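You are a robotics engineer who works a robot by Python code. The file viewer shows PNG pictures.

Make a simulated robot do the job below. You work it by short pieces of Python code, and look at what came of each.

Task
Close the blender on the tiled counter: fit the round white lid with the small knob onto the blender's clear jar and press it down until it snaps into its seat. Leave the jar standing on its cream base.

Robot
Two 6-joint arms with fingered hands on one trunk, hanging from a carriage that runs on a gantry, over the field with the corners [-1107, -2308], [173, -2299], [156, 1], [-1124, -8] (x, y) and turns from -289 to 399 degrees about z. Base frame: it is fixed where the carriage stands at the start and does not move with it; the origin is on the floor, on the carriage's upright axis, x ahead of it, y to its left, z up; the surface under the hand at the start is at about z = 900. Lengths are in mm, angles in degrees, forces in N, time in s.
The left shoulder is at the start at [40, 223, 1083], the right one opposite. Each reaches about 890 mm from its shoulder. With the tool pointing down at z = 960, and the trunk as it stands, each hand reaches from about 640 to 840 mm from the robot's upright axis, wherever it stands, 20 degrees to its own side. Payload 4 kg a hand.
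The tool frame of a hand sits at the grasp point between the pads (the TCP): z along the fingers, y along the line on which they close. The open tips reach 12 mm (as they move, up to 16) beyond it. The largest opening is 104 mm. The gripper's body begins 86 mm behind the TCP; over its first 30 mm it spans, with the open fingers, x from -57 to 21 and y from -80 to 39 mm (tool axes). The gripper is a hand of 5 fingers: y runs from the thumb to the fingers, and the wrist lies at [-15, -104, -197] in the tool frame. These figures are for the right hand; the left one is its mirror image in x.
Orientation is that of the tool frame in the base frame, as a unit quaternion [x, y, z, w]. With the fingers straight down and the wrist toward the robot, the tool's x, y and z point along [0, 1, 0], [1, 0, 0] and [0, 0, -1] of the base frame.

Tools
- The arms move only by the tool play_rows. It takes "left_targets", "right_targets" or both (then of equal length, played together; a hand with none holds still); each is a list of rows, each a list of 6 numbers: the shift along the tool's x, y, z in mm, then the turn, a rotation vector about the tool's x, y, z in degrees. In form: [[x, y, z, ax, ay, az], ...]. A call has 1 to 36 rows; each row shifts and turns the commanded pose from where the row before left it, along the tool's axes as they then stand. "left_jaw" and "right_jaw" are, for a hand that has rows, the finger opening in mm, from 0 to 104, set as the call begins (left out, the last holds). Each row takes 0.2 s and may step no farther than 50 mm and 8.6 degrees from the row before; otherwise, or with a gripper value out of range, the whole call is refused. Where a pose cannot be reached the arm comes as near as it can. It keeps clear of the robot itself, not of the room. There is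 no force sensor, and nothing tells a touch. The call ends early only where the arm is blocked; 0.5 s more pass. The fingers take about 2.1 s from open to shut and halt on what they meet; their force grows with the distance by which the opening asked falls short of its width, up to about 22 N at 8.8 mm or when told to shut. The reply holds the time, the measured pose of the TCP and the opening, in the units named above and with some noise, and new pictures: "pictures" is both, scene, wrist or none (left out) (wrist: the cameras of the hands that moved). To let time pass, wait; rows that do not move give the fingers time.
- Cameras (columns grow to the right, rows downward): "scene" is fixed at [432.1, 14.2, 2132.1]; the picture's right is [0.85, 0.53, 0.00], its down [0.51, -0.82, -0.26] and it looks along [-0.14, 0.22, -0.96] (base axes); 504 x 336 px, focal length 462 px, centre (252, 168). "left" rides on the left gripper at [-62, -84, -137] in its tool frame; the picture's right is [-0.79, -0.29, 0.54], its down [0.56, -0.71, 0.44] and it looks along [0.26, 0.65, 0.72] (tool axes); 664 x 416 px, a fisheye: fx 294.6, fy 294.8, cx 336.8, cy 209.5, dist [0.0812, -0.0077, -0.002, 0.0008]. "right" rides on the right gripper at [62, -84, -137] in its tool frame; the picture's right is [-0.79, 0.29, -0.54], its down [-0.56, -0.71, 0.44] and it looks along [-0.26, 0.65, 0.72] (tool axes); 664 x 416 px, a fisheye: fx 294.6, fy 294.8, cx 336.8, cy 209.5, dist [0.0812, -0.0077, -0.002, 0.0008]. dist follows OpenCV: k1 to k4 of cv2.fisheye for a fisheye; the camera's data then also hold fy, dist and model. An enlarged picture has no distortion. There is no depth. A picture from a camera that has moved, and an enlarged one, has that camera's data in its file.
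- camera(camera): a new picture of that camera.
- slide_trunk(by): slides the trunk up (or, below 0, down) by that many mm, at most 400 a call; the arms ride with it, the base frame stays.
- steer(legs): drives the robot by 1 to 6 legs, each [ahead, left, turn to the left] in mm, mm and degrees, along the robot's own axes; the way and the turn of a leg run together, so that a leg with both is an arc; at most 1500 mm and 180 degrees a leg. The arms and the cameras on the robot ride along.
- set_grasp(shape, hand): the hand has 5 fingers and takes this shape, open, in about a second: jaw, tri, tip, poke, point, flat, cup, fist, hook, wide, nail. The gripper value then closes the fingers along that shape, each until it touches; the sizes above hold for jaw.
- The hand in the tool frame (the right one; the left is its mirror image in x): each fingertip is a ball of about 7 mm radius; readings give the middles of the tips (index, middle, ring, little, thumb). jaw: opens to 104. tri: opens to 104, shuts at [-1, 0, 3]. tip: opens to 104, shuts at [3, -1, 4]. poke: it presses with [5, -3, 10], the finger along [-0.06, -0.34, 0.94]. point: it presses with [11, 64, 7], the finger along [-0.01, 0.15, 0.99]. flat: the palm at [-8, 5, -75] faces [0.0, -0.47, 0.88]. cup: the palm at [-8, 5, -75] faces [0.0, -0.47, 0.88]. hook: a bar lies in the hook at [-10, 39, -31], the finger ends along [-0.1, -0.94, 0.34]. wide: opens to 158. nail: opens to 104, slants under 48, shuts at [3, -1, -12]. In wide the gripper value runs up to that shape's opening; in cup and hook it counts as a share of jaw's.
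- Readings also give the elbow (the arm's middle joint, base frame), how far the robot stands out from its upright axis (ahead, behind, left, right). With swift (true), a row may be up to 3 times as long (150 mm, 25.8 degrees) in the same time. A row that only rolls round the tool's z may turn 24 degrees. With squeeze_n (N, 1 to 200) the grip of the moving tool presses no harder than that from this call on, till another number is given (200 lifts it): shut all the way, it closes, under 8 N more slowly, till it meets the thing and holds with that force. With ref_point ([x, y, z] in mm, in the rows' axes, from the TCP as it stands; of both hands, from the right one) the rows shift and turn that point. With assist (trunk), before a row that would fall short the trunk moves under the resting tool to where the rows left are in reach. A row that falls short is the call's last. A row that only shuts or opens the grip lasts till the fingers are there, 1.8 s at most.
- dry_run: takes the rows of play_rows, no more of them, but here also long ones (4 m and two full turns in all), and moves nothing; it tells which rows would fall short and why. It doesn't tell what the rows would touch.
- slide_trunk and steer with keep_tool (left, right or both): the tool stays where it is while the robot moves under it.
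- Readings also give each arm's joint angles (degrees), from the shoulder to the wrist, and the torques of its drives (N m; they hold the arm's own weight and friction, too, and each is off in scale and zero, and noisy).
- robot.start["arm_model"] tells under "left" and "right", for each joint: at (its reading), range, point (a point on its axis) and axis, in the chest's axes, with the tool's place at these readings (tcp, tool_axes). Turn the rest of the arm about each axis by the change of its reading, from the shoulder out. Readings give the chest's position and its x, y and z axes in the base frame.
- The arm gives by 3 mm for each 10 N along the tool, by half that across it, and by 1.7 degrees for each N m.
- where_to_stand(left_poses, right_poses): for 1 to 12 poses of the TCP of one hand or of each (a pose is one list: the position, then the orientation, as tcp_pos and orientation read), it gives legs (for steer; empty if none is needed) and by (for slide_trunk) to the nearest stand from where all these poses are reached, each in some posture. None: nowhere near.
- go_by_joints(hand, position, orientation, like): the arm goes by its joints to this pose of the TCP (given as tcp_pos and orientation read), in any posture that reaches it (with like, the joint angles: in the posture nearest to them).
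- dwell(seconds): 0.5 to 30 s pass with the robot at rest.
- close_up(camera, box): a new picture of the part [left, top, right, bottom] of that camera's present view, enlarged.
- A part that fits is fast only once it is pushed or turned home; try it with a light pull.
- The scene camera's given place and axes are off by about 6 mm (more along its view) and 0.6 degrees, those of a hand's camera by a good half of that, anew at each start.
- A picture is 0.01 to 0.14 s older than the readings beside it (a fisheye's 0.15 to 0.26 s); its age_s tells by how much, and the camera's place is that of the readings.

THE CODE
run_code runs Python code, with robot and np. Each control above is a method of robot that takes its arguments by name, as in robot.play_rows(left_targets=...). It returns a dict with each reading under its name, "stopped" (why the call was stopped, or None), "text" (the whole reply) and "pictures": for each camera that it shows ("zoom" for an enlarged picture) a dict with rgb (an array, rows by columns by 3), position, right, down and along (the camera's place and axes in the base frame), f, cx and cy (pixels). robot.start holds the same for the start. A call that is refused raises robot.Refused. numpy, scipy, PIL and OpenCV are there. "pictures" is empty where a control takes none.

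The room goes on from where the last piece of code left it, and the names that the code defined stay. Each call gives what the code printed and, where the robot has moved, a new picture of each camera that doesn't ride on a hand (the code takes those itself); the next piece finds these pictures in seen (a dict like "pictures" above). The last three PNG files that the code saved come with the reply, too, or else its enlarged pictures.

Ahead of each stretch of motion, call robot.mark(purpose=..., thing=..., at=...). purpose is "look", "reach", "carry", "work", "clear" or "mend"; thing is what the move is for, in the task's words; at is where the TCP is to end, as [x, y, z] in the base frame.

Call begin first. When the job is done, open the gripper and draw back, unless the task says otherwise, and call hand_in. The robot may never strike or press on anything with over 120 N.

Request:
begin()

```text
The code runs in /workdir/runs/start0.
clock: 0.0
left_tcp_pos: [371.8, 564.2, 1280.8]
left_orientation: [0.707, 0.707, 0.0, 0.0]
left_finger_gap: 103.6
left_shape: jaw
left_fingertips: [[-10.5, 58.1, 2.8], [10.2, 59.7, 4.2], [31.2, 59.0, -0.4], [55.8, 55.1, -17.3], [-0.3, -58.7, 2.1]]
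left_joint angles: [11.8, 128.5, 0.0, 59.2, -45.3, 85.6, 156.3]
left_joint torques: [5.4, 16.13, 0.56, -3.53, 1.18, -1.16, -0.09]
left_elbow: [22.2, 490.4, 1301.0]
right_tcp_pos: [500.9, -133.4, 1434.2]
right_orientation: [0.707, 0.707, 0.0, 0.0]
right_finger_gap: 103.3
right_shape: jaw
right_fingertips: [[10.8, 57.8, 3.3], [-9.7, 58.7, 3.2], [-31.6, 60.0, 0.2], [-55.0, 55.3, -18.5], [-0.4, -59.0, 1.8]]
right_joint angles: [144.2, -11.9, 0.0, 6.6, 3.8, -113.4, 12.9]
right_joint torques: [12.66, 0.98, 0.13, 4.78, -0.3, 0.4, -0.14]
right_elbow: [213.7, -154.3, 1374.1]
trunk travel left (down, up): [-256.0, 544.0]
robot x, y, heading: [1.0, -2.1, -0.0]
stands out: [577.0, 94.0, 681.0, 289.0]
chest position: [-0.5, -0.9, 1083.5]
chest axes: [[1.0, 0.0, 0.0], [0.0, 1.0, 0.0], [0.0, 0.0, 1.0]]
at 0 s; pictures: scene
```

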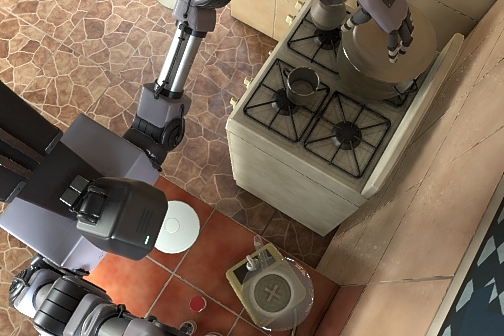

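```python
from PIL import Image
import cv2
print(robot.start.keys())
print(robot.start['arm_model'])
def sv(p,name,scale=1):
    im=Image.fromarray(p['rgb'])
    if scale!=1: im=im.resize((int(im.width*scale),int(im.height*scale)),Image.LANCZOS)
    im.save(name)
def info(p): print({k:v for k,v in p.items() if k!='rgb'})
S0=robot.camera(camera='scene')['pictures']['scene']; info(S0)
L0=robot.camera(camera='left')['pictures']['left']; info(L0)
R0=robot.camera(camera='right')['pictures']['right']; info(R0)
sv(S0,'s.png',2); sv(L0,'l.png',1.5); sv(R0,'r.png',1.5)
```

```text
dict_keys(['stopped', 'text', 'clock', 'left_tcp_pos', 'left_orientation', 'left_finger_gap', 'left_shape', 'left_fingertips', 'left_joint angles', 'left_joint torques', 'left_elbow', 'right_tcp_pos', 'right_orientation', 'right_finger_gap', 'right_shape', 'right_fingertips', 'right_joint angles', 'right_joint torques', 'right_elbow', 'trunk travel left (down, up)', 'robot x, y, heading', 'stands out', 'chest position', 'chest axes', 'pictures', 'arm_model'])
{'left': {'at': [11.8, 128.5, 0.0, 59.18, -45.25, 85.59, 156.29], 'range': [[-66.0, 170.0], [-23.0, 147.0], [0.0, 0.0], [2.0, 144.0], [-164.0, 164.0], [-115.0, 115.0], [-172.0, 172.0]], 'point': [[40.0, 152.4, 0.0], [40.0, 223.0, 0.0], [26.8, 303.8, 62.9], [25.8, 492.3, 215.9], [84.0, 552.3, 276.8], [266.9, 579.2, 394.4], [300.0, 579.2, 350.5]], 'axis': [[0.0, -1.0, 0.0], [0.9789, 0.0, 0.2045], [0.0, 0.0, 0.0], [0.1601, 0.6225, -0.7661], [-0.7754, -0.401, -0.4878], [-0.3211, 0.9156, -0.2421], [-0.6018, 0.0001, 0.7987]], 'slides': [False, False, False, False, False, False, False], 'tcp': [371.3, 564.2, 197.2], 'tool_axes': [[0.0, 1.0, -0.0001], [1.0, 0.0, 0.0], [0.0, -0.0001, -1.0]]}, 'right': {'at': [144.18, -11.94, 0.0, 6.58, 3.82, -113.36, 12.94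], 'range': [[-66.0, 170.0], [-23.0, 147.0], [0.0, 0.0], [2.0, 144.0], [-164.0, 164.0], [-115.0, 115.0], [-172.0, 172.0]], 'point': [[40.0, -152.3, 0.0], [40.0, -223.0, 0.0], [99.1, -201.6, 81.9], [212.5, -151.8, 290.7], [285.9, -130.7, 360.4], [397.0, -148.5, 548.4], [430.1, -148.5, 504.5]], 'axis': [[0.0, -1.0, 0.0], [0.8109, 0.0, -0.5852], [0.0, 0.0, 0.0], [0.1211, -0.9784, 0.1678], [0.4759, 0.2056, 0.8551], [0.1788, -0.9746, 0.1348], [0.6018, 0.0, -0.7986]], 'slides': [False, False, False, False, False, False, False], 'tcp': [501.5, -133.5, 351.2], 'tool_axes': [[0.0, 1.0, 0.0], [1.0, 0.0, 0.0], [0.0, 0.0, -1.0]]}}
{'position': array([ 432.1,   14.2, 2132.1]), 'right': array([0.8477, 0.5305, 0.    ]), 'down': array([ 0.5119, -0.8181, -0.2621]), 'along': array([-0.139 ,  0.2222, -0.965 ]), 'f': 461.6, 'cx': 252.0, 'cy': 168.0, 'age_s': 0.051}
{'position': array([ 288. ,  502.4, 1416.5]), 'right': array([-0.2895, -0.7882, -0.543 ]), 'down': array([-0.7056,  0.5591, -0.4354]), 'along': array([ 0.6468,  0.257 , -0.7181]), 'f': 294.6, 'cx': 336.8, 'cy': 209.5, 'fy': 294.8, 'dist': array([ 0.0812, -0.0077, -0.002 ,  0.0008]), 'model': 'fisheye', 'age_s': 0.192}
{'position': array([ 416.7,  -72.2, 1570.2]), 'right': array([ 0.2891, -0.7882,  0.5434]), 'down': array([-0.7059, -0.5589, -0.435 ]), 'along': array([ 0.6465, -0.2578, -0.718 ]), 'f': 294.6, 'cx': 336.8, 'cy': 209.5, 'fy': 294.8, 'dist': array([ 0.0812, -0.0077, -0.002 ,  0.0008]), 'model': 'fisheye', 'age_s': 0.192}
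at 0 s; pictures: s.png, l.png, r.png
```

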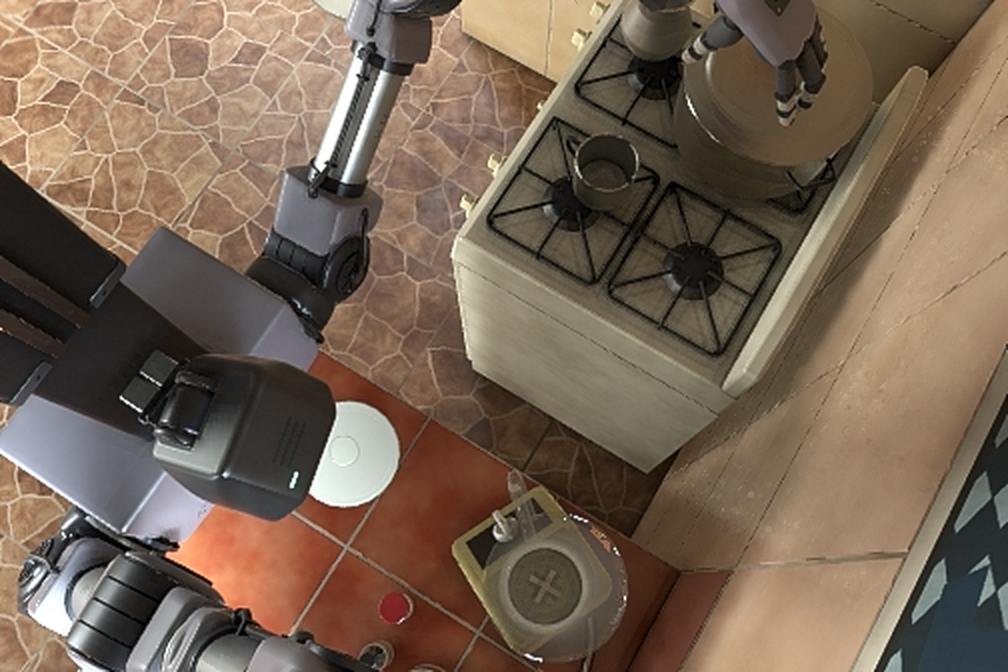

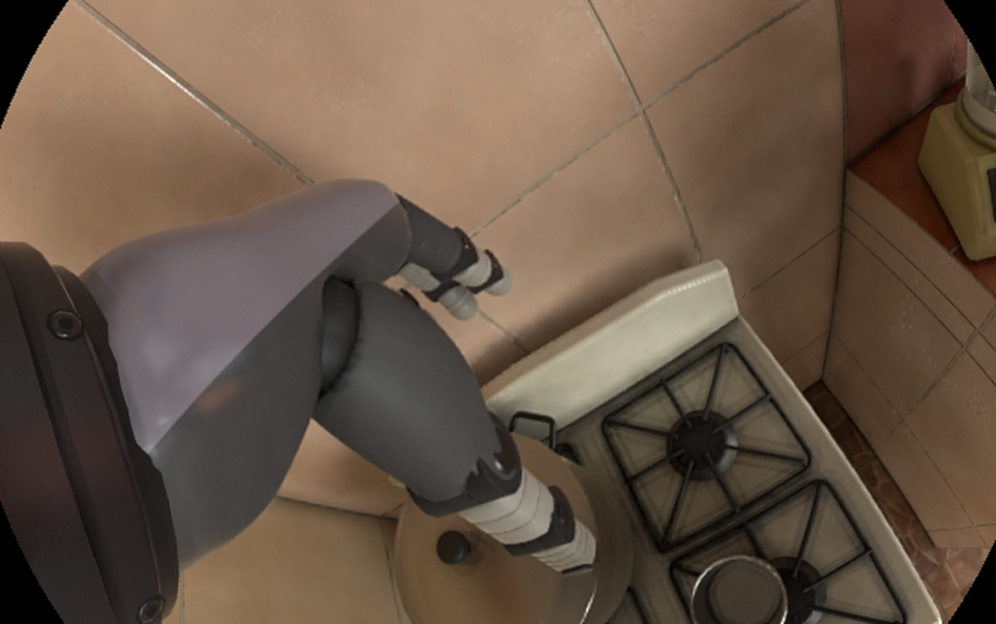

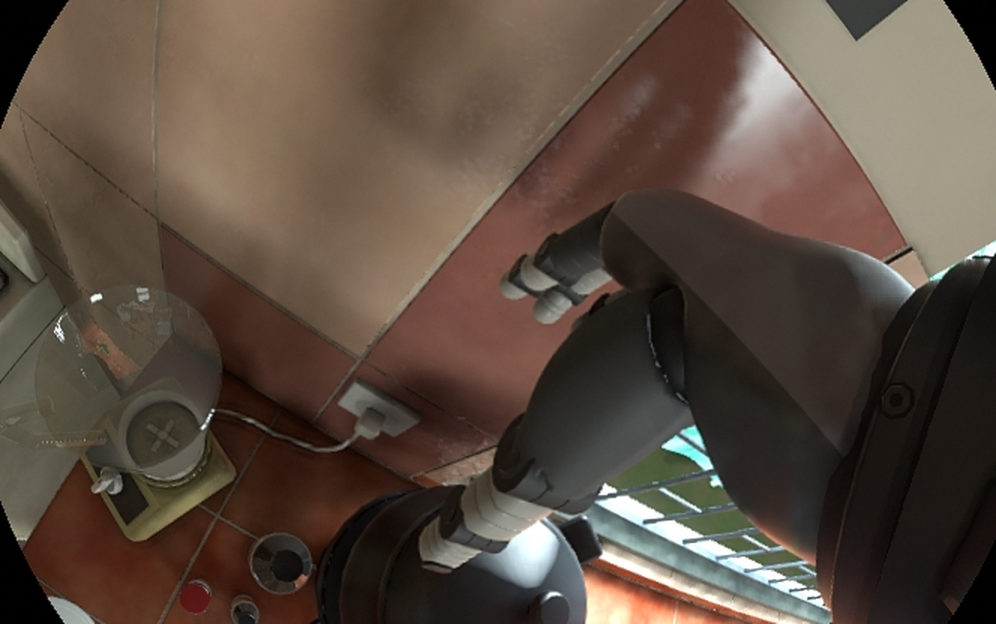

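```python
Z1=robot.close_up(camera='scene',box=[135,185,225,270])['pictures']['zoom']; info(Z1)
Z2=robot.close_up(camera='scene',box=[215,225,330,336])['pictures']['zoom']; info(Z2)
Z3=robot.close_up(camera='right',box=[0,170,190,380])['pictures']['zoom']; info(Z3)
print(Z1['rgb'].shape,Z2['rgb'].shape,Z3['rgb'].shape)
sv(Z1,'z1.png',1.5); sv(Z2,'z2.png',2); sv(Z3,'z3.png',1.5)
```

```text
{'position': array([ 432.1,   14.2, 2132.1]), 'right': array([0.8477, 0.5305, 0.    ]), 'down': array([ 0.5119, -0.8181, -0.2621]), 'along': array([-0.139 ,  0.2222, -0.965 ]), 'f': 1824.6, 'cx': 536.6, 'cy': -67.2, 'age_s': 0.051}
{'position': array([ 432.1,   14.2, 2132.1]), 'right': array([0.8477, 0.5305, 0.    ]), 'down': array([ 0.5119, -0.8181, -0.2621]), 'along': array([-0.139 ,  0.2222, -0.965 ]), 'f': 1397.2, 'cx': 189.9, 'cy': -172.5, 'age_s': 0.051}
{'position': array([ 416.7,  -72.2, 1570.2]), 'right': array([ 0.2891, -0.7882,  0.5434]), 'down': array([-0.7059, -0.5589, -0.435 ]), 'along': array([ 0.6465, -0.2578, -0.718 ]), 'f': 282.0, 'cx': 604.5, 'cy': 59.2, 'age_s': 0.192}
(336, 504, 3) (336, 504, 3) (664, 664, 3)
at 0 s; pictures: z1.png, z2.png, z3.png
```

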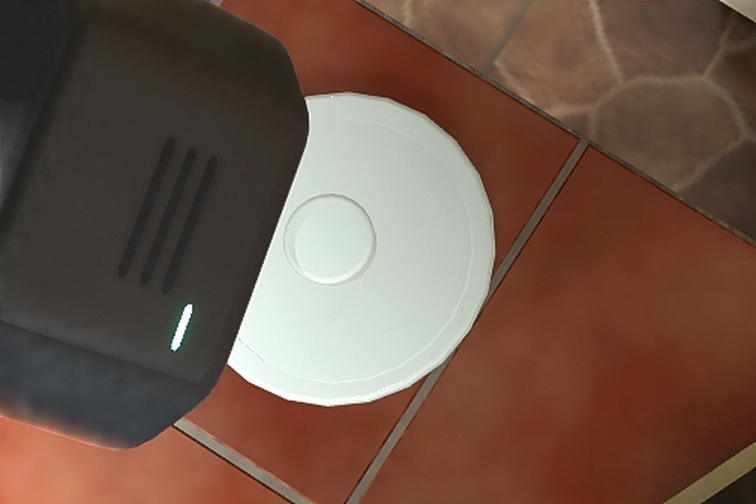

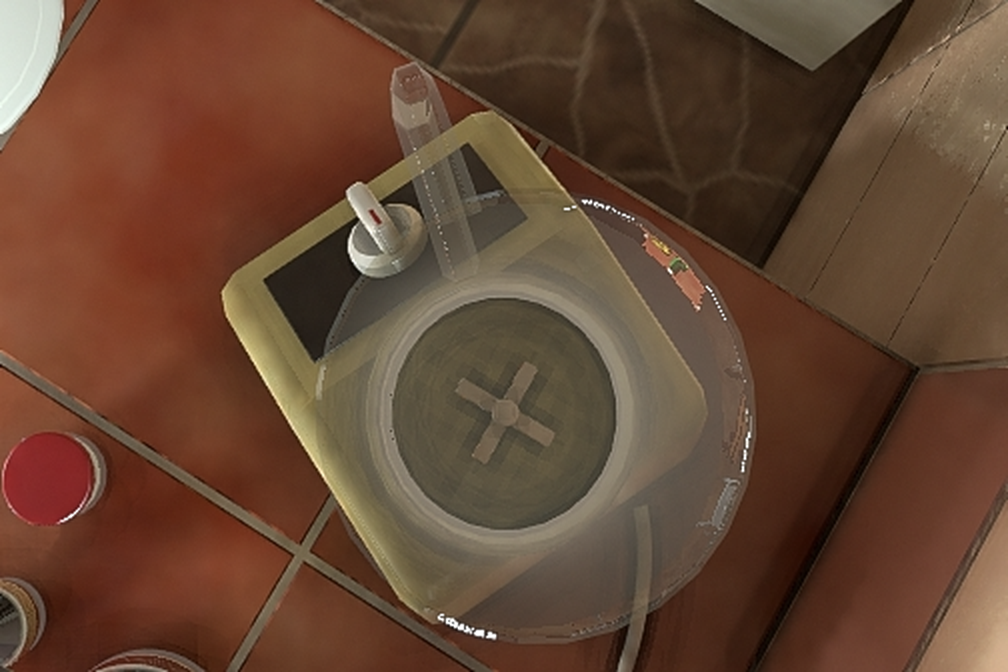

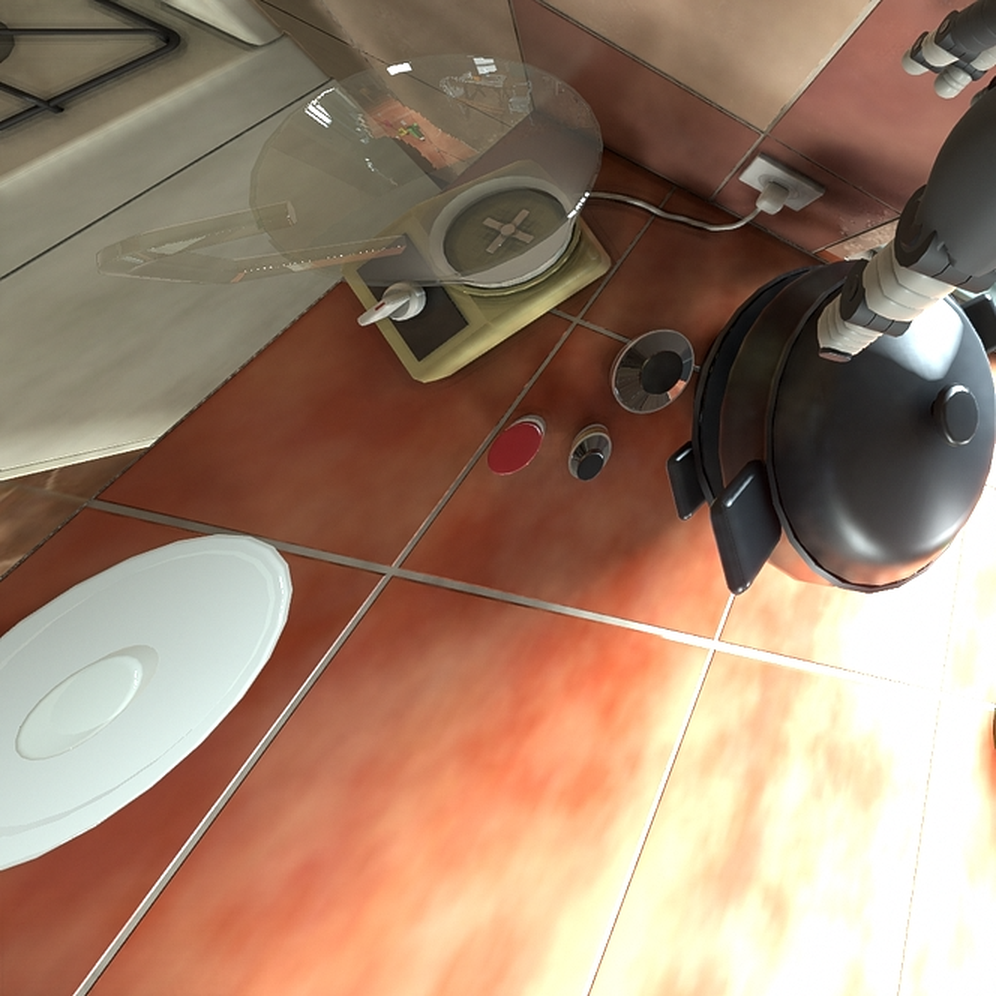

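```python
def ray(p,u,v):
    if p.get('model')=='fisheye':
        K=np.array([[p['f'],0,p['cx']],[0,p['fy'],p['cy']],[0,0,1]])
        x=(u-p['cx'])/p['f']; y=(v-p['cy'])/p['fy']
        td=np.hypot(x,y); th=td
        k=p['dist']
        for _ in range(30):
            f=th*(1+k[0]*th**2+k[1]*th**4+k[2]*th**6+k[3]*th**8)-td
            df=1+3*k[0]*th**2+5*k[1]*th**4+7*k[2]*th**6+9*k[3]*th**8
            th-=f/df
        s=np.sin(th)/max(td,1e-9)
        d=x*s*p['right']+y*s*p['down']+np.cos(th)*p['along']
    else:
        d=(u-p['cx'])/p['f']*p['right']+(v-p['cy'])/p['f']*p['down']+p['along']
    return np.array(p['position'],float), d/np.linalg.norm(d)
def proj(p,X):
    X=np.atleast_2d(X)-p['position']
    x=X@p['right'];y=X@p['down'];z=X@p['along']
    if p.get('model')=='fisheye':
        r=np.hypot(x,y); th=np.arctan2(r,z);k=p['dist']
        td=th*(1+k[0]*th**2+k[1]*th**4+k[2]*th**6+k[3]*th**8)
        return np.c_[p['cx']+p['f']*td*x/r,p['cy']+p['fy']*td*y/r]
    return np.c_[p['cx']+p['f']*x/z,p['cy']+p['f']*y/z]
def onz(p,u,v,z):
    o,d=ray(p,u,v); return o+d*(z-o[2])/d[2]
def tri(*rs):
    A=np.zeros((3,3));b=np.zeros(3)
    for o,d in rs:
        M=np.eye(3)-np.outer(d,d);A+=M;b+=M@o
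    X=np.linalg.solve(A,b)
    return X.round(1),[round(float(np.linalg.norm(np.cross(X-o,d))),1) for o,d in rs]
print('cross near lid',tri(ray(S0,347/2,546/2),ray(Z3,391/1.5,571/1.5)))
print('cross near blender',tri(ray(Z2,301/2,553/2),ray(Z3,577/1.5,321/1.5)))
print('edge joint',tri(ray(Z1,586/1.5,141/1.5),ray(Z3,90/1.5,503/1.5)))
print('blade',tri(ray(Z2,506/2,412/2),ray(Z3,508/1.5,230/1.5)))
print('knob',tri(ray(Z1,334/1.5,239/1.5),ray(Z3,79/1.5,707/1.5)))
print('red',tri(ray(Z2,47/2,479/2),ray(Z3,515/1.5,447/1.5)))
Z4=robot.close_up(camera='right',box=[10,180,160,330])['pictures']['zoom']; info(Z4)
Z5=robot.close_up(camera='right',box=[0,350,90,416])['pictures']['zoom']; info(Z5)
Z6=robot.close_up(camera='left',box=[560,0,664,180])['pictures']['zoom']; info(Z6)
sv(Z4,'z4.png',1.5); sv(Z5,'z5.png',1.5); sv(Z6,'z6.png',1.5)
```

```text
cross near lid (array([232.1, -49.8, 895.9]), [1.7, 1.7])
cross near blender (array([433.1, -49.3, 930.7]), [0.9, 0.9])
edge joint (array([229.7, 149.3, 891.7]), [0.5, 0.5])
blade (array([ 470.4,   40.3, 1050.2]), [1.4, 1.4])
knob (array([167.6,  49.7, 938.1]), [0.6, 0.6])
red (array([ 337.5,  -73.6, 1006.1]), [1.8, 1.8])
{'position': array([ 416.7,  -72.2, 1570.2]), 'right': array([ 0.2891, -0.7882,  0.5434]), 'down': array([-0.7059, -0.5589, -0.435 ]), 'along': array([ 0.6465, -0.2578, -0.718 ]), 'f': 583.5, 'cx': 1051.0, 'cy': 182.2, 'age_s': 0.192}
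{'position': array([ 416.7,  -72.2, 1570.2]), 'right': array([ 0.2891, -0.7882,  0.5434]), 'down': array([-0.7059, -0.5589, -0.435 ]), 'along': array([ 0.6465, -0.2578, -0.718 ]), 'f': 439.6, 'cx': 942.5, 'cy': -278.8, 'age_s': 0.192}
{'position': array([ 288. ,  502.4, 1416.5]), 'right': array([-0.2895, -0.7882, -0.543 ]), 'down': array([-0.7056,  0.5591, -0.4354]), 'along': array([ 0.6468,  0.257 , -0.7181]), 'f': 327.6, 'cx': -38.8, 'cy': 702.5, 'age_s': 0.192}
at 0 s; pictures: z4.png, z5.png, z6.png
```

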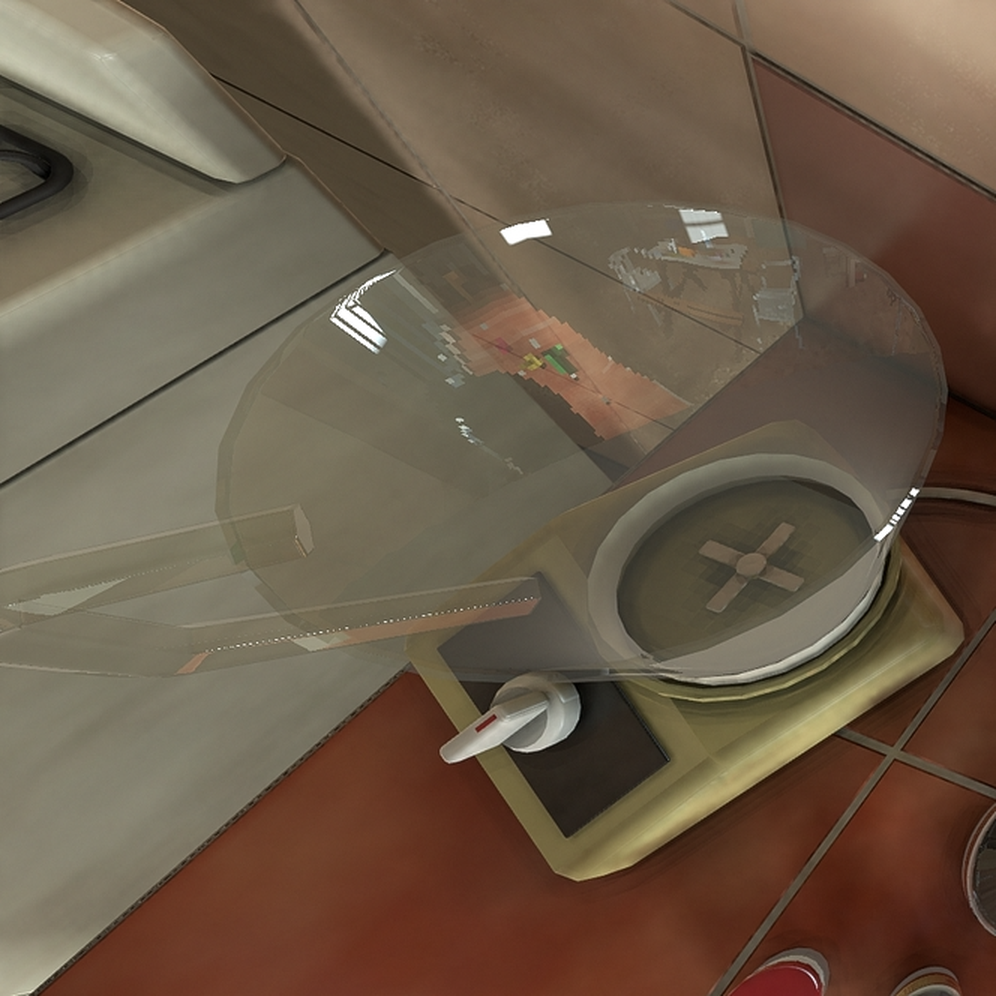

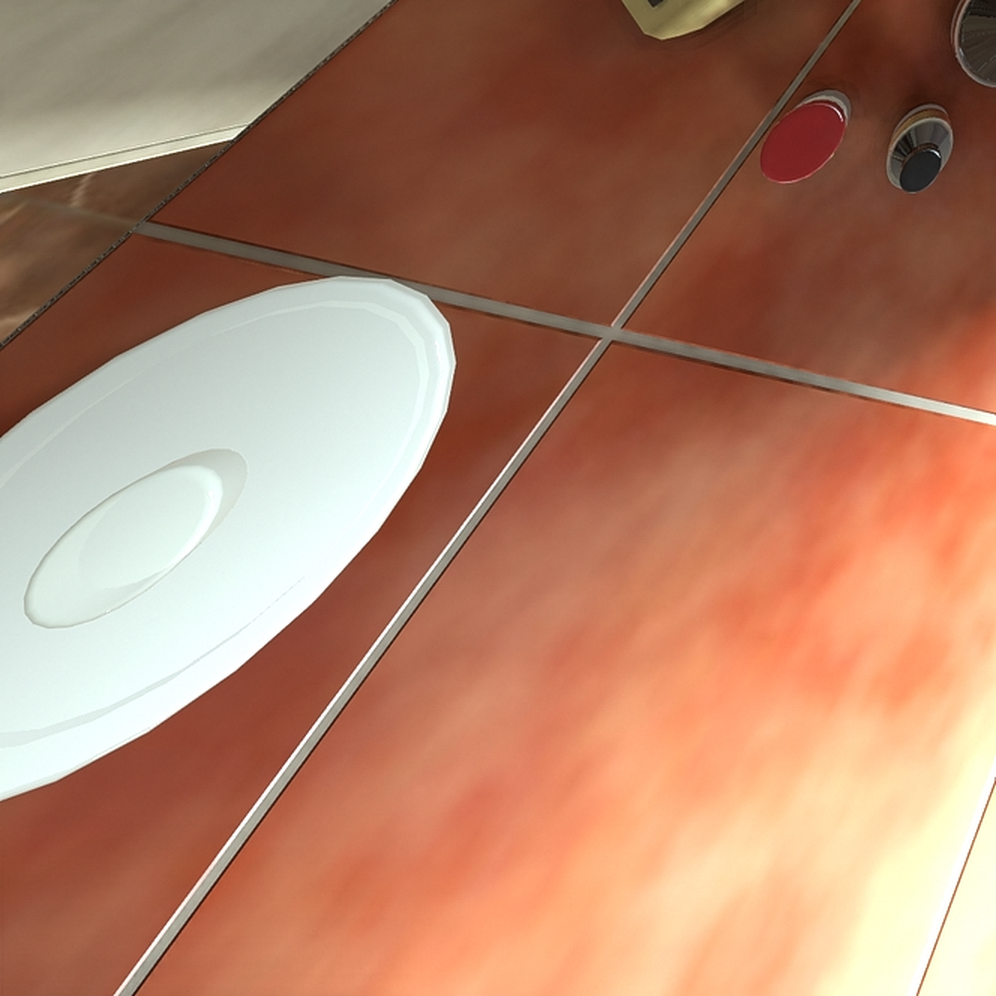

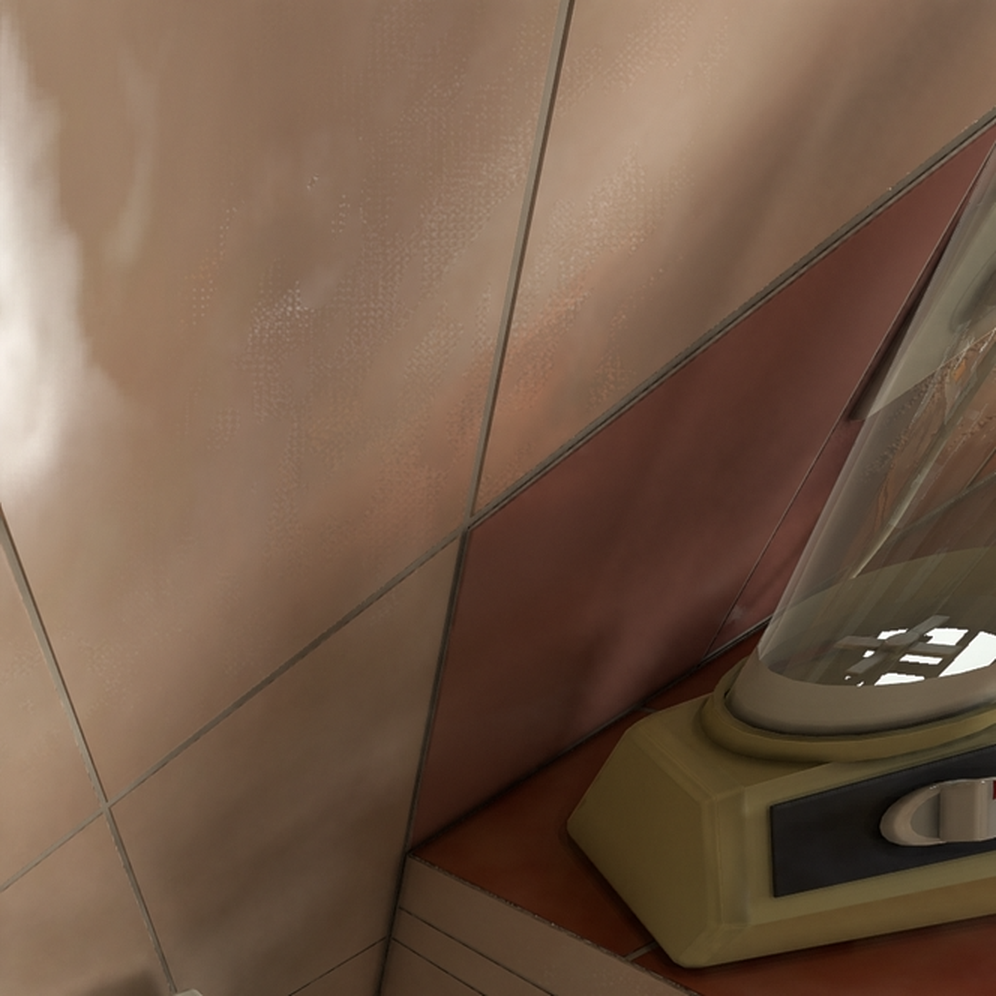

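```python
from scipy.optimize import least_squares
def fitc(obs,x0,fixz=None):
    def res(q):
        z=q[2] if fixz is None else fixz
        out=[]
        for p,pts in obs:
            for u,v in pts:
                P=onz(p,u,v,z); out.append(np.hypot(P[0]-q[0],P[1]-q[1])-q[3])
        return np.array(out)
    r=least_squares(res,x0)
    return r.x.round(1),res(r.x).round(1)
rimZ4=np.array([(217,500),(222,440),(250,378),(300,322),(400,263),(500,222),(600,204),(700,204),(790,220),(870,262),(925,320),(945,385),(940,440),(915,495),(880,540),(800,600),(730,640),(330,645),(270,600),(235,555)])/1.5
rimZ2=np.array([(755,420),(745,350),(715,290),(660,232),(600,203),(560,193),(500,193),(360,280),(320,370),(440,620),(500,638),(560,643),(700,560),(740,490)])/2
print(fitc([(Z4,rimZ4),(Z2,rimZ2)],[470,40,1250,70]))
for z in (1220,1240,1260,1280):
    print(z,fitc([(Z4,rimZ4)],[470,40,z,70],z)[0],fitc([(Z2,rimZ2)],[470,40,z,70],z)[0])
lidZ1=np.array([(340,93),(400,103),(455,141),(486,195),(495,250),(485,305),(452,355),(400,392),(335,406),(280,397),(235,368)])/1.5
lidZ5=np.array([(0,435),(100,365),(200,313),(330,277),(390,279),(435,303),(456,360),(445,420),(415,480),(340,565),(240,655),(100,755),(0,799)])/1.5
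print(fitc([(Z1,lidZ1),(Z5,lidZ5)],[170,50,915,70]))
for z in (900,910,920,930):
    print(z,fitc([(Z1,lidZ1)],[170,50,z,70],z)[0],fitc([(Z5,lidZ5)],[170,50,z,70],z)[0])
Z7=robot.close_up(camera='scene',box=[143,200,203,256])['pictures']['zoom']; info(Z7)
im=Z7['rgb'].astype(float); im=np.clip((im-170)*3,0,255).astype(np.uint8)
Image.fromarray(im).resize((1008,672),Image.LANCZOS).save('z7.png')
im=Z5['rgb'][160:560,:330].astype(float); im=np.clip((im-170)*3,0,255).astype(np.uint8)
Image.fromarray(im).resize((825,1000),Image.LANCZOS).save('z5.png')
```

```text
(array([ 470.2,   41.1, 1252.9,   65.3]), array([ 0.7,  0.9,  1.1,  1. , -0.8, -0.5, -1. , -1.4, -1. , -2.1, -2. ,
       -2. , -1.6, -1.4, -1.1, -1.5, -0.2,  0.7,  0.3,  0.5,  2.1,  1.6,
        0.5, -0.1, -1.2, -1.2, -1.2, -0.9,  0.3,  2.9,  2.5,  3.4,  1.4,
        1.5]))
1220 [ 474.5   53.7 1240.1   71.4] [ 473.2   40.7 1220.    68.7]
1240 [ 471.2   46.5 1240.    67.4] [ 472.3   40.1 1240.    67.2]
1260 [  467.9    39.3 -2781.6    63.3] [ 471.4   39.5 1260.    65.7]
1280 [ 464.6   32.1 1274.7   59.2] [ 470.5   39.  1280.    64.2]
(array([168.3,  49.5, 911.3,  68.7]), array([ 2.1,  0.7, -1.2, -2.5, -2.2, -1.1, -0.8, -0.1,  0.7,  1.9,  1.9,
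        1.2,  0.8,  0.7,  0.5,  0.8,  0.7,  0.7,  1. ,  0.9, -2.8, -3.7,
       -0.5,  0.1]))
900 [163.3  48.6 -20.4  70.4] [165.1  52.3 900.   69.9]
910 [165.5  48.3 910.   69.8] [168.8  50.5 910.   68.8]
920 [167.6  48.  916.8  69.2] [172.6  48.6 927.3  67.8]
930 [169.8  47.7 922.9  68.7] [176.3  46.8 936.7  66.7]
{'position': array([ 432.1,   14.2, 2132.1]), 'right': array([0.8477, 0.5305, 0.    ]), 'down': array([ 0.5119, -0.8181, -0.2621]), 'along': array([-0.139 ,  0.2222, -0.965 ]), 'f': 2769.5, 'cx': 726.0, 'cy': -192.0, 'age_s': 0.051}
at 0 s; pictures: z7.png, z5.png
```

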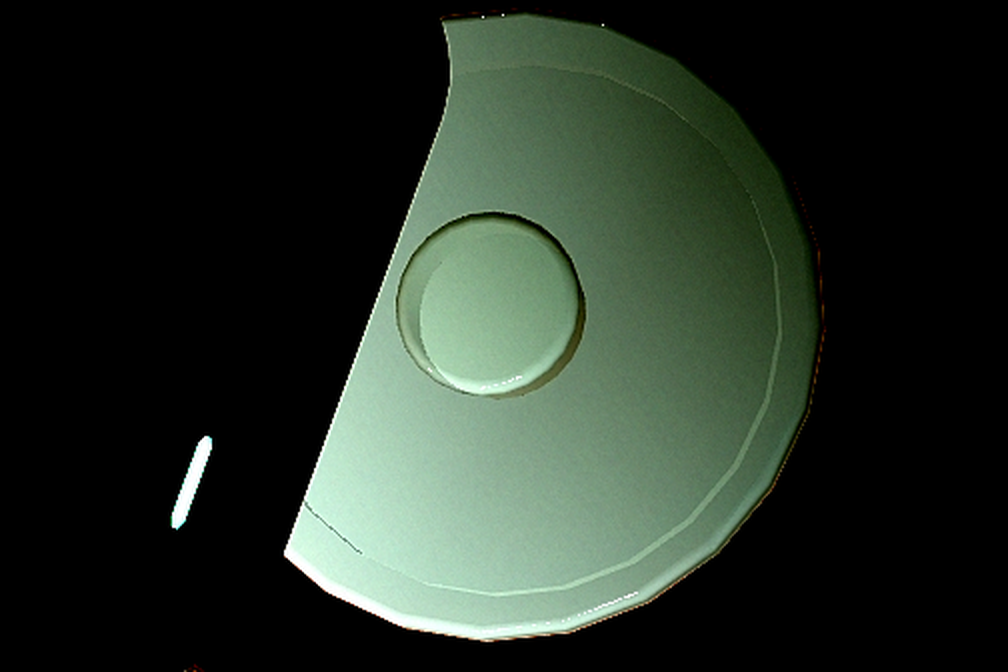

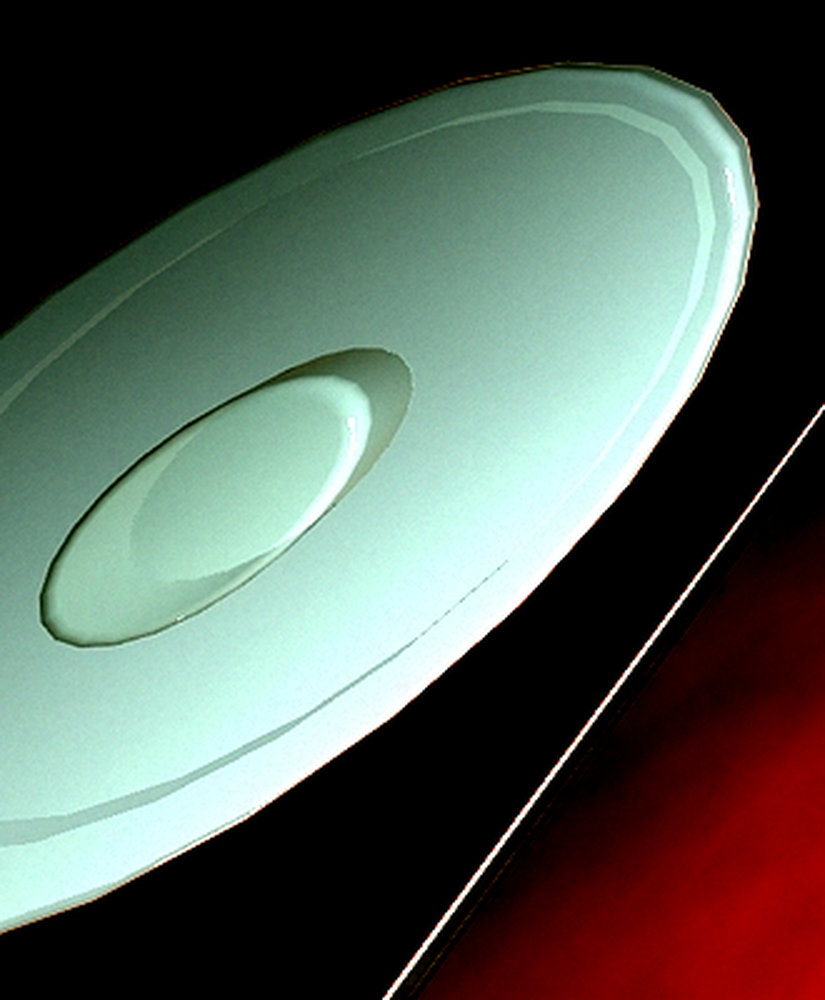

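```python
from scipy.spatial.transform import Rotation as Rot
AM=robot.start['arm_model']
def fk(side,q,pts=False):
    m=AM[side]; R=np.eye(3); t=np.zeros(3); P=[]
    for i in range(7):
        a=np.array(m['axis'][i]); p=np.array(m['point'][i])
        P.append(R@p+t)
        if np.linalg.norm(a)<.5: continue
        Ri=Rot.from_rotvec(a/np.linalg.norm(a)*np.radians(q[i]-m['at'][i])).as_matrix()
        t=R@(p-Ri@p)+t; R=R@Ri
    pos=R@np.array(m['tcp'])+t; Rt=R@np.array(m['tool_axes']).T
    return (pos,Rt,P) if pts else (pos,Rt)
idx=[0,1,3,4,5,6]
def ik(side,pos,Rt,q0):
    m=AM[side]; rg=np.array(m['range'])[idx]
    def f(x):
        q=np.zeros(7);q[idx]=x;p,R=fk(side,q)
        return np.r_[p-pos,Rot.from_matrix(R@Rt.T).as_rotvec()*200]
    r=least_squares(f,np.clip(np.array(q0)[idx],rg[:,0]+.01,rg[:,1]-.01),bounds=(rg[:,0],rg[:,1]),max_nfev=60)
    q=np.zeros(7);q[idx]=r.x
    return q,np.linalg.norm(r.fun)
Rdown=np.array([[0,1,0],[1,0,0],[0,0,-1.]]).T
def Ryaw(a,pitch=0): return Rot.from_euler('z',a,degrees=True).as_matrix()@Rot.from_euler('y',-pitch,degrees=True).as_matrix()@Rdown
def quat(R): return list(Rot.from_matrix(R).as_quat())
# knob
kt=np.array([(40,605),(60,540),(130,462),(220,400),(310,374),(355,388),(372,420),(355,470),(300,535),(200,610),(95,646),(55,636)])/2.5+[0,160]
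kb=np.array([(300,362),(365,347),(400,357),(413,385),(400,430),(360,480)])/2.5+[0,160]
k7=np.array([(397,305),(420,240),(492,211),(560,240),(580,305),(555,365),(490,394),(420,365)])/2
print('knob top',fitc([(Z5,kt),(Z7,k7)],[168,49,935,20]))
for z in (915,920,925,930,935): print(z,fitc([(Z5,kt)],[168,49,z,20],z)[0][[0,1,3]],fitc([(Z5,kb)],[168,49,z,20],z)[0][[0,1,3]])
for yaw in (0,30,60):
  for hand in ('right_poses','left_poses'):
    y=yaw if hand=='right_poses' else -yaw
    ps=[[168,49,925]+quat(Ryaw(y)),[470,41,1270]+quat(Ryaw(y)),[470,41,1330]+quat(Ryaw(y))]
    print(hand,y,robot.where_to_stand(**{hand:ps})['text'])
    print('   lid only',robot.where_to_stand(**{hand:ps[:1]})['text'])
```

```text
knob top (array([164.7,  50.4, 930. ,  20. ]), array([-0.4,  0.8,  1.5,  1.9,  1. ,  0. ,  0.1, -0.3, -1.5, -1.8, -1.3,
       -1. ,  2. ,  1.8, -0.6, -1.8, -2.1, -0.7,  0.7,  1.7]))
915 [159.9  54.5  20.4] [166.7  50.6  18.4]
920 [161.9  53.5  20.2] [168.6  49.7  18.3]
925 [163.9  52.5  20.1] [170.5  48.8  18.1]
930 [165.8  51.6  19.9] [172.5  47.8  18. ]
935 [167.8  50.6  19.8] [174.4  46.9  17.9]
right_poses 0 legs: [[-225.0, -1.6, 0.0], [0.0, 0.0, 30.0]]
by: 500.0
   lid only legs: None
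by: None
left_poses 0 legs: [[0.0, -225.0, 0.0]]
by: 400.0
   lid only legs: [[-225.0, -225.0, 0.0]]
by: 0.0
right_poses 30 legs: None
by: None
   lid only legs: None
by: None
left_poses -30 legs: [[-150.0, -75.0, 0.0]]
by: 300.0
   lid only legs: [[-150.0, -150.0, 0.0]]
by: 0.0
right_poses 60 legs: [[-150.0, -1.1, 0.0], [0.0, 0.0, 15.0]]
by: 400.0
   lid only legs: None
by: None
left_poses -60 legs: []
by: 500.0
   lid only legs: []
by: 400.0
at 0 s; pictures: scene
```

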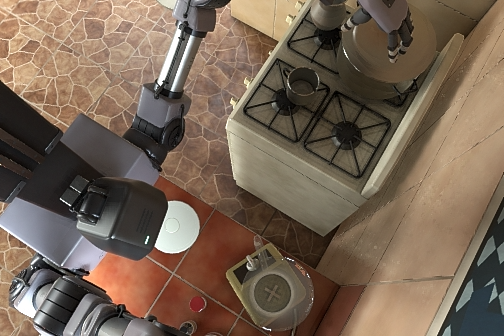

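```python
import time
def fkfast_setup(side):
    m=AM[side]
    A=[np.array(m['axis'][i])/np.linalg.norm(m['axis'][i]) for i in idx]; P=[np.array(m['point'][i]) for i in idx]
    Ks=[np.array([[0,-a[2],a[1]],[a[2],0,-a[0]],[-a[1],a[0],0]]) for a in A]
    return A,P,Ks,np.array(m['at'])[idx],np.array(m['tcp']),np.array(m['tool_axes']).T,np.array(m['range'])[idx]
FS={s:fkfast_setup(s) for s in ('left','right')}
def fkj(side,x):
    A,P,Ks,at,tcp,T,rg=FS[side]; R=np.eye(3);t=np.zeros(3);As=[];Ps=[]
    for i in range(6):
        As.append(R@A[i]);Ps.append(R@P[i]+t)
        th=np.radians(x[i]-at[i]);K=Ks[i];Ri=np.eye(3)+np.sin(th)*K+(1-np.cos(th))*K@K
        t=R@(P[i]-Ri@P[i])+t;R=R@Ri
    p=R@tcp+t;As=np.array(As);Ps=np.array(Ps)
    J=np.vstack([np.cross(As,p-Ps).T,As.T*200])*np.pi/180
    return p,R@T,J,Ps
def ik2(side,pos,Rt,x0,it=40):
    rg=FS[side][6];x=np.array(x0,float)
    for _ in range(it):
        p,R,J,Ps=fkj(side,x)
        e=np.r_[pos-p,cv2.Rodrigues(Rt@R.T)[0].ravel()*200]
        n=np.linalg.norm(e)
        if n<.3:break
        dx=J.T@np.linalg.solve(J@J.T+(0.02+min(n,100)*0.01)*np.eye(6),e)
        dx*=min(1,20/np.abs(dx).max()); x=np.clip(x+dx,rg[:,0],rg[:,1])
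    return x,n
def margin(side,x):
    rg=FS[side][6];return np.minimum(x-rg[:,0],rg[:,1]-x).min()
qR=np.array(AM['right']['at'])[idx]; qL=np.array(AM['left']['at'])[idx]
t=time.time()
for z in (350,200,50,-50,-160):
  for y in (-100,0,100):
    s=''
    for x in (450,500,550,600,650,700,750,800):
        seed=[90+z/8,-15,30,0,-100,10]
        q,n=ik2('right',np.array([x,y,z]),Rdown,seed)
        s+=f'{x}:'+(f'{margin("right",q):.0f} ' if n<1 else f'({n:.0f}) ')
    print(z,y,s)
print(time.time()-t)
```

```text
350 -100 450:(84) 500:(2) 550:(22) 600:(43) 650:(65) 700:(88) 750:(112) 800:(138) 
350 0 450:(11) 500:(18) 550:(37) 600:(58) 650:(79) 700:(101) 750:(125) 800:(150) 
350 100 450:(96) 500:(96) 550:(99) 600:(107) 650:(119) 700:(134) 750:(152) 800:(174) 
200 -100 450:(196) 500:(143) 550:(90) 600:(32) 650:8 700:(22) 750:(51) 800:(79) 
200 0 450:(221) 500:(153) 550:(88) 600:(34) 650:(13) 700:(38) 750:(65) 800:(94) 
200 100 450:(287) 500:(216) 550:(154) 600:(113) 650:(108) 700:(109) 750:(116) 800:(135) 
50 -100 450:(218) 500:(153) 550:(92) 600:(38) 650:1 700:6 750:(3) 800:(35) 
50 0 450:(322) 500:(253) 550:(183) 600:(122) 650:(76) 700:(31) 750:(19) 800:(50) 
50 100 450:(432) 500:(370) 550:(295) 600:(228) 650:(172) 700:(121) 750:(114) 800:(115) 
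-50 -100 450:(221) 500:(153) 550:(91) 600:(38) 650:0 700:4 750:7 800:(15) 
-50 0 450:(353) 500:(290) 550:(223) 600:(168) 650:(116) 700:(66) 750:(13) 800:(32) 
-50 100 450:(526) 500:(434) 550:(360) 600:(292) 650:(227) 700:(161) 750:(121) 800:(115) 
-160 -100 450:(203) 500:(152) 550:(104) 600:(59) 650:(13) 700:3 750:6 800:(5) 
-160 0 450:(538) 500:(358) 550:(267) 600:(200) 650:(141) 700:(86) 750:(32) 800:(23) 
-160 100 450:(456) 500:(548) 550:(436) 600:(339) 650:(261) 700:(190) 750:(128) 800:(115) 
2.098508596420288
at 0 s; pictures: none, as the robot has not moved
```

```python
rng=np.random.default_rng(0)
def allsol(side,pos,Rt,n=14):
    rg=FS[side][6];out=[]
    for _ in range(n):
        q,e=ik2(side,pos,Rt,rng.uniform(rg[:,0],rg[:,1]),50)
        if e<.5 and not any(np.abs(q-o).max()<3 for o in out): out.append(q)
    return out
t=time.time()
for nm,rel in (('lid',[393,274,-158]),('lid',[500,274,-158]),('lid',[393,274,-350]),('lid',[393,274,-450]),('jar',[695,266,190]),('jar',[695,266,0]),('jar',[620,266,-100]),('jar',[620,266,190])):
    for yaw in (0,-30,-60,-90):
        ss=allsol('left',np.array(rel,float),Ryaw(yaw),10)
        print(nm,rel,yaw,[(list(q.round().astype(int)),round(margin('left',q))) for q in ss].__repr__().replace('np.int64',''))
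print(time.time()-t)
```

```text
lid [393, 274, -158] 0 [([(31), (52), (135), (-123), (111), (-143)], 4)]
lid [393, 274, -158] -30 [([(24), (62), (126), (-103), (89), (-172)], 0)]
lid [393, 274, -158] -60 [([(23), (60), (139), (93), (-90), (-4)], 5), ([(27), (54), (115), (-91), (97), (154)], 18), ([(-14), (114), (119), (-45), (37), (129)], 25)]
lid [393, 274, -158] -90 [([(33), (47), (128), (106), (-111), (-28)], 4), ([(-24), (126), (113), (-18), (49), (82)], 21)]
lid [500, 274, -158] 0 [([(39), (33), (117), (-143), (114), (-164)], 1), ([(-25), (146), (132), (41), (-23), (111)], 1)]
lid [500, 274, -158] -30 []
lid [500, 274, -158] -60 [([(-32), (138), (107), (4), (31), (90)], 9)]
lid [500, 274, -158] -90 [([(-39), (145), (94), (10), (55), (63)], 2)]
lid [393, 274, -350] 0 [([(-59), (129), (137), (-6), (-51), (133)], 7), ([(-4), (1), (138), (1), (-97), (1)], 6), ([(-5), (47), (131), (-146), (80), (-151)], 13)]
lid [393, 274, -350] -30 [([(-7), (27), (138), (37), (-89), (-5)], 6)]
lid [393, 274, -350] -60 [([(-53), (145), (111), (-122), (-20), (-146)], 2), ([(1), (48), (109), (-104), (77), (134)], 35), ([(-2), (39), (132), (64), (-87), (-27)], 12)]
lid [393, 274, -350] -90 [([(11), (38), (98), (-103), (101), (105)], 14), ([(-56), (132), (112), (9), (26), (43)], 10)]
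lid [393, 274, -450] 0 [([(-13), (36), (120), (-156), (66), (-161)], 8), ([(-13), (1), (125), (1), (-75), (1)], 19)]
lid [393, 274, -450] -30 [([(-12), (17), (125), (30), (-76), (-18)], 19), ([(-11), (41), (110), (-128), (58), (160)], 12)]
lid [393, 274, -450] -60 [([(-6), (26), (120), (54), (-84), (-43)], 24), ([(-4), (38), (98), (-111), (72), (121)], 43)]
lid [393, 274, -450] -90 [([(6), (32), (88), (-111), (94), (92)], 21), ([(4), (24), (111), (64), (-103), (-69)], 12)]
jar [695, 266, 190] 0 []
jar [695, 266, 190] -30 []
jar [695, 266, 190] -60 []
jar [695, 266, 190] -90 []
jar [695, 266, 0] 0 [([(79), (-1), (65), (0), (-107), (0)], 8)]
jar [695, 266, 0] -30 [([(83), (5), (58), (22), (-108), (-22)], 7)]
jar [695, 266, 0] -60 [([(99), (8), (25), (34), (-105), (-53)], 10), ([(106), (8), (9), (32), (-98), (-58)], 7)]
jar [695, 266, 0] -90 []
jar [620, 266, -100] 0 []
jar [620, 266, -100] -30 []
jar [620, 266, -100] -60 [([(66), (22), (62), (-130), (111), (127)], 4)]
jar [620, 266, -100] -90 []
jar [620, 266, 190] 0 []
jar [620, 266, 190] -30 [([(110), (16), (33), (-158), (114), (148)], 1)]
jar [620, 266, 190] -60 []
jar [620, 266, 190] -90 []
5.603179454803467
at 0 s; pictures: none, as the robot has not moved
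```

```python
LID=np.array([168,49,925.]);JAR=np.array([470,41,1270.])
seedsA=[qL,np.array([10,60,100,-90,80,130.]),np.array([50,50,60,-110,100,130.]),np.array([-20,120,100,-20,50,90.])]
def bestA(rel,yaws):
    out=[]
    for yaw in yaws:
        for s in seedsA:
            q,e=ik2('left',rel,Ryaw(yaw),s,25)
            if e<.5 and q[4]>0:
                out.append((round(min(margin('left',q),30)),yaw,q.round().astype(int).tolist()))
    return max(out) if out else (-1,None,None)
t=time.time()
for z in (240,90,-10,-110):
    print('z',z)
    for y in (300,400,500,600):
        s=''
        for x in (300,400,500,600,700):
            b=bestA(np.array([x,y,z],float),(0,-20,-40,-60,-80))
            s+=f'  {x}:{b[0]}/{b[1]}'
        print(' y',y,s)
print(time.time()-t)
```

```text
z 240
 y 300   300:2/-60  400:-1/None  500:-1/None  600:-1/None  700:-1/None
 y 400   300:11/-40  400:5/-40  500:-1/None  600:-1/None  700:-1/None
 y 500   300:16/-20  400:10/-20  500:3/-20  600:-1/None  700:-1/None
 y 600   300:17/0  400:12/0  500:-1/None  600:-1/None  700:-1/None
z 90
 y 300   300:26/-60  400:12/-40  500:1/-40  600:-1/None  700:2/-20
 y 400   300:21/-60  400:24/-40  500:11/-40  600:0/-60  700:-1/None
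 y 500   300:8/-60  400:29/-40  500:17/-20  600:6/-20  700:-1/None
 y 600   300:7/-40  400:30/-20  500:20/0  600:-1/None  700:-1/None
z -10
 y 300   300:28/-80  400:24/-60  500:8/-40  600:-1/None  700:16/-40
 y 400   300:-1/None  400:30/-60  500:20/-40  600:5/-20  700:11/-20
 y 500   300:-1/None  400:29/-60  500:28/-20  600:12/-20  700:-1/None
 y 600   300:-1/None  400:28/-40  500:28/-20  600:15/0  700:-1/None
z -110
 y 300   300:-1/None  400:30/-60  500:14/-40  600:8/-40  700:20/-40
 y 400   300:-1/None  400:30/-60  500:27/-40  600:14/-20  700:20/-40
 y 500   300:-1/None  400:29/-80  500:30/-40  600:18/-20  700:10/0
 y 600   300:-1/None  400:28/-60  500:30/-20  600:24/0  700:-1/None
11.820211410522461
at 0 s; pictures: none, as the robot has not moved
```

```python
t=time.time()
for z in (-158,-260,-360,-460):
    print('z',z)
    for y in (300,400,500,600):
        s=''
        for x in (100,200,300,400,500):
            b=bestA(np.array([x,y,z],float),(0,-20,-40,-60,-80))
            s+=f'  {x}:{b[0]}/{b[1]}'
        print(' y',y,s)
print(time.time()-t)
```

```text
z -158
 y 300   100:-1/None  200:-1/None  300:-1/None  400:29/-60  500:16/-40
 y 400   100:-1/None  200:-1/None  300:-1/None  400:30/-80  500:29/-40
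 y 500   100:-1/None  200:-1/None  300:-1/None  400:30/-80  500:30/-40
 y 600   100:-1/None  200:-1/None  300:-1/None  400:30/-60  500:30/-20
z -260
 y 300   100:-1/None  200:-1/None  300:-1/None  400:30/-60  500:19/-40
 y 400   100:-1/None  200:-1/None  300:-1/None  400:30/-80  500:30/-40
 y 500   100:-1/None  200:-1/None  300:-1/None  400:30/-80  500:30/-20
 y 600   100:-1/None  200:-1/None  300:-1/None  400:30/-60  500:30/-20
z -360
 y 300   100:-1/None  200:-1/None  300:30/-80  400:30/-60  500:28/-40
 y 400   100:-1/None  200:-1/None  300:-1/None  400:30/-40  500:30/-40
 y 500   100:-1/None  200:-1/None  300:-1/None  400:30/-60  500:30/-20
 y 600   100:-1/None  200:-1/None  300:-1/None  400:30/-40  500:30/-20
z -460
 y 300   100:-1/None  200:18/-80  300:30/-60  400:30/-40  500:30/-40
 y 400   100:-1/None  200:-1/None  300:30/-80  400:30/-40  500:30/-40
 y 500   100:-1/None  200:-1/None  300:30/-80  400:30/-20  500:30/-20
 y 600   100:-1/None  200:-1/None  300:30/-60  400:30/0  500:30/0
18.050825834274292
at 0 s; pictures: none, as the robot has not moved
```

```python
def follow(way,q0,n=6,verbose=False):
    q=np.array(q0,float);mm=99;emax=0;log=[]
    for a,b in zip(way[:-1],way[1:]):
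        a=np.array(a,float);b=np.array(b,float)
        for s in np.linspace(0,1,n+1)[1:]:
            w=a+(b-a)*s
            q,e=ik2('left',w[:3],Ryaw(w[3]),q,30); emax=max(emax,e); mm=min(mm,margin('left',q))
        log.append((b.round().tolist(),q.round().astype(int).tolist(),round(margin('left',q)),round(e,1)))
    if verbose:
        for l in log: print(l)
    return mm,emax,q
res=[]
for bx in (-190,-210,-230,-250):
  for by in (-220,-280,-340,-400):
    for yl in (-50,-60,-70,-80):
      for yj in (-20,-30,-40,-50):
        l=LID-[bx,by,1083.5]; j=JAR-[bx,by,1483.5]
        way=[[372,564,197,0],[l[0],l[1],l[2]+110,yl],[*l,yl],[l[0],l[1],l[2]+10,yl],[j[0],j[1],j[2]+50,yj],[j[0],j[1],j[2]-15,yj]]
        mm,e,q=follow(way,qL,4)
        if e<1: res.append((round(mm,1),bx,by,yl,yj))
res.sort(reverse=True);print(res[:25])
mm,bx,by,yl,yj=res[0]
l=LID-[bx,by,1083.5]; j=JAR-[bx,by,1483.5]
follow([[372,564,197,0],[l[0],l[1],l[2]+110,yl],[*l,yl],[l[0],l[1],l[2]+10,yl],[j[0],j[1],j[2]+50,yj],[j[0],j[1],j[2]-15,yj]],qL,8,True)
```

```text
[(np.float64(12.6), -230, -400, -70, -20), (np.float64(10.6), -230, -400, -70, -30)]
([398.0, 449.0, -48.0, -70.0], [1, 106, 86, -39, 82, 104], 33, np.float64(0.0))
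([398.0, 449.0, -158.0, -70.0], [6, 85, 89, -60, 84, 109], 31, np.float64(0.7))
([398.0, 449.0, -148.0, -70.0], [7, 86, 89, -60, 85, 109], 30, np.float64(0.1))
([700.0, 441.0, -164.0, -20.0], [70, 32, 38, -143, 84, 137], 21, np.float64(0.0))
([700.0, 441.0, -228.0, -20.0], [64, 32, 37, -140, 77, 135], 24, np.float64(0.1))
at 0 s; pictures: none, as the robot has not moved
```

```python
Z8=robot.close_up(camera='right',box=[190,270,600,416])['pictures']['zoom']; sv(Z8,'z8.png',1.5)
for z in (900,1000,1100,1200,1300):
    print(z,'knob',onz(R0,550/1.5,610/1.5,z).round(),'lid edge',onz(Z3,775/1.5,420/1.5,z).round(),'foot',onz(Z3,697/1.5,400/1.5,z).round())
print(robot.where_to_stand(left_poses=[[168,49,925]+quat(Ryaw(-70))])['text'])
```

```text
900 knob [ 515. -598.  900.] lid edge [ 419. -318.  900.] foot [ 408. -215.  900.]
1000 knob [ 500. -519. 1000.] lid edge [ 418. -281. 1000.] foot [ 410. -193. 1000.]
1100 knob [ 485. -441. 1100.] lid edge [ 418. -244. 1100.] foot [ 411. -172. 1100.]
1200 knob [ 471. -362. 1200.] lid edge [ 418. -208. 1200.] foot [ 412. -151. 1200.]
1300 knob [ 456. -284. 1300.] lid edge [ 418. -171. 1300.] foot [ 413. -130. 1300.]
legs: []
by: 300.0
at 0 s; pictures: scene, z8.png
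```

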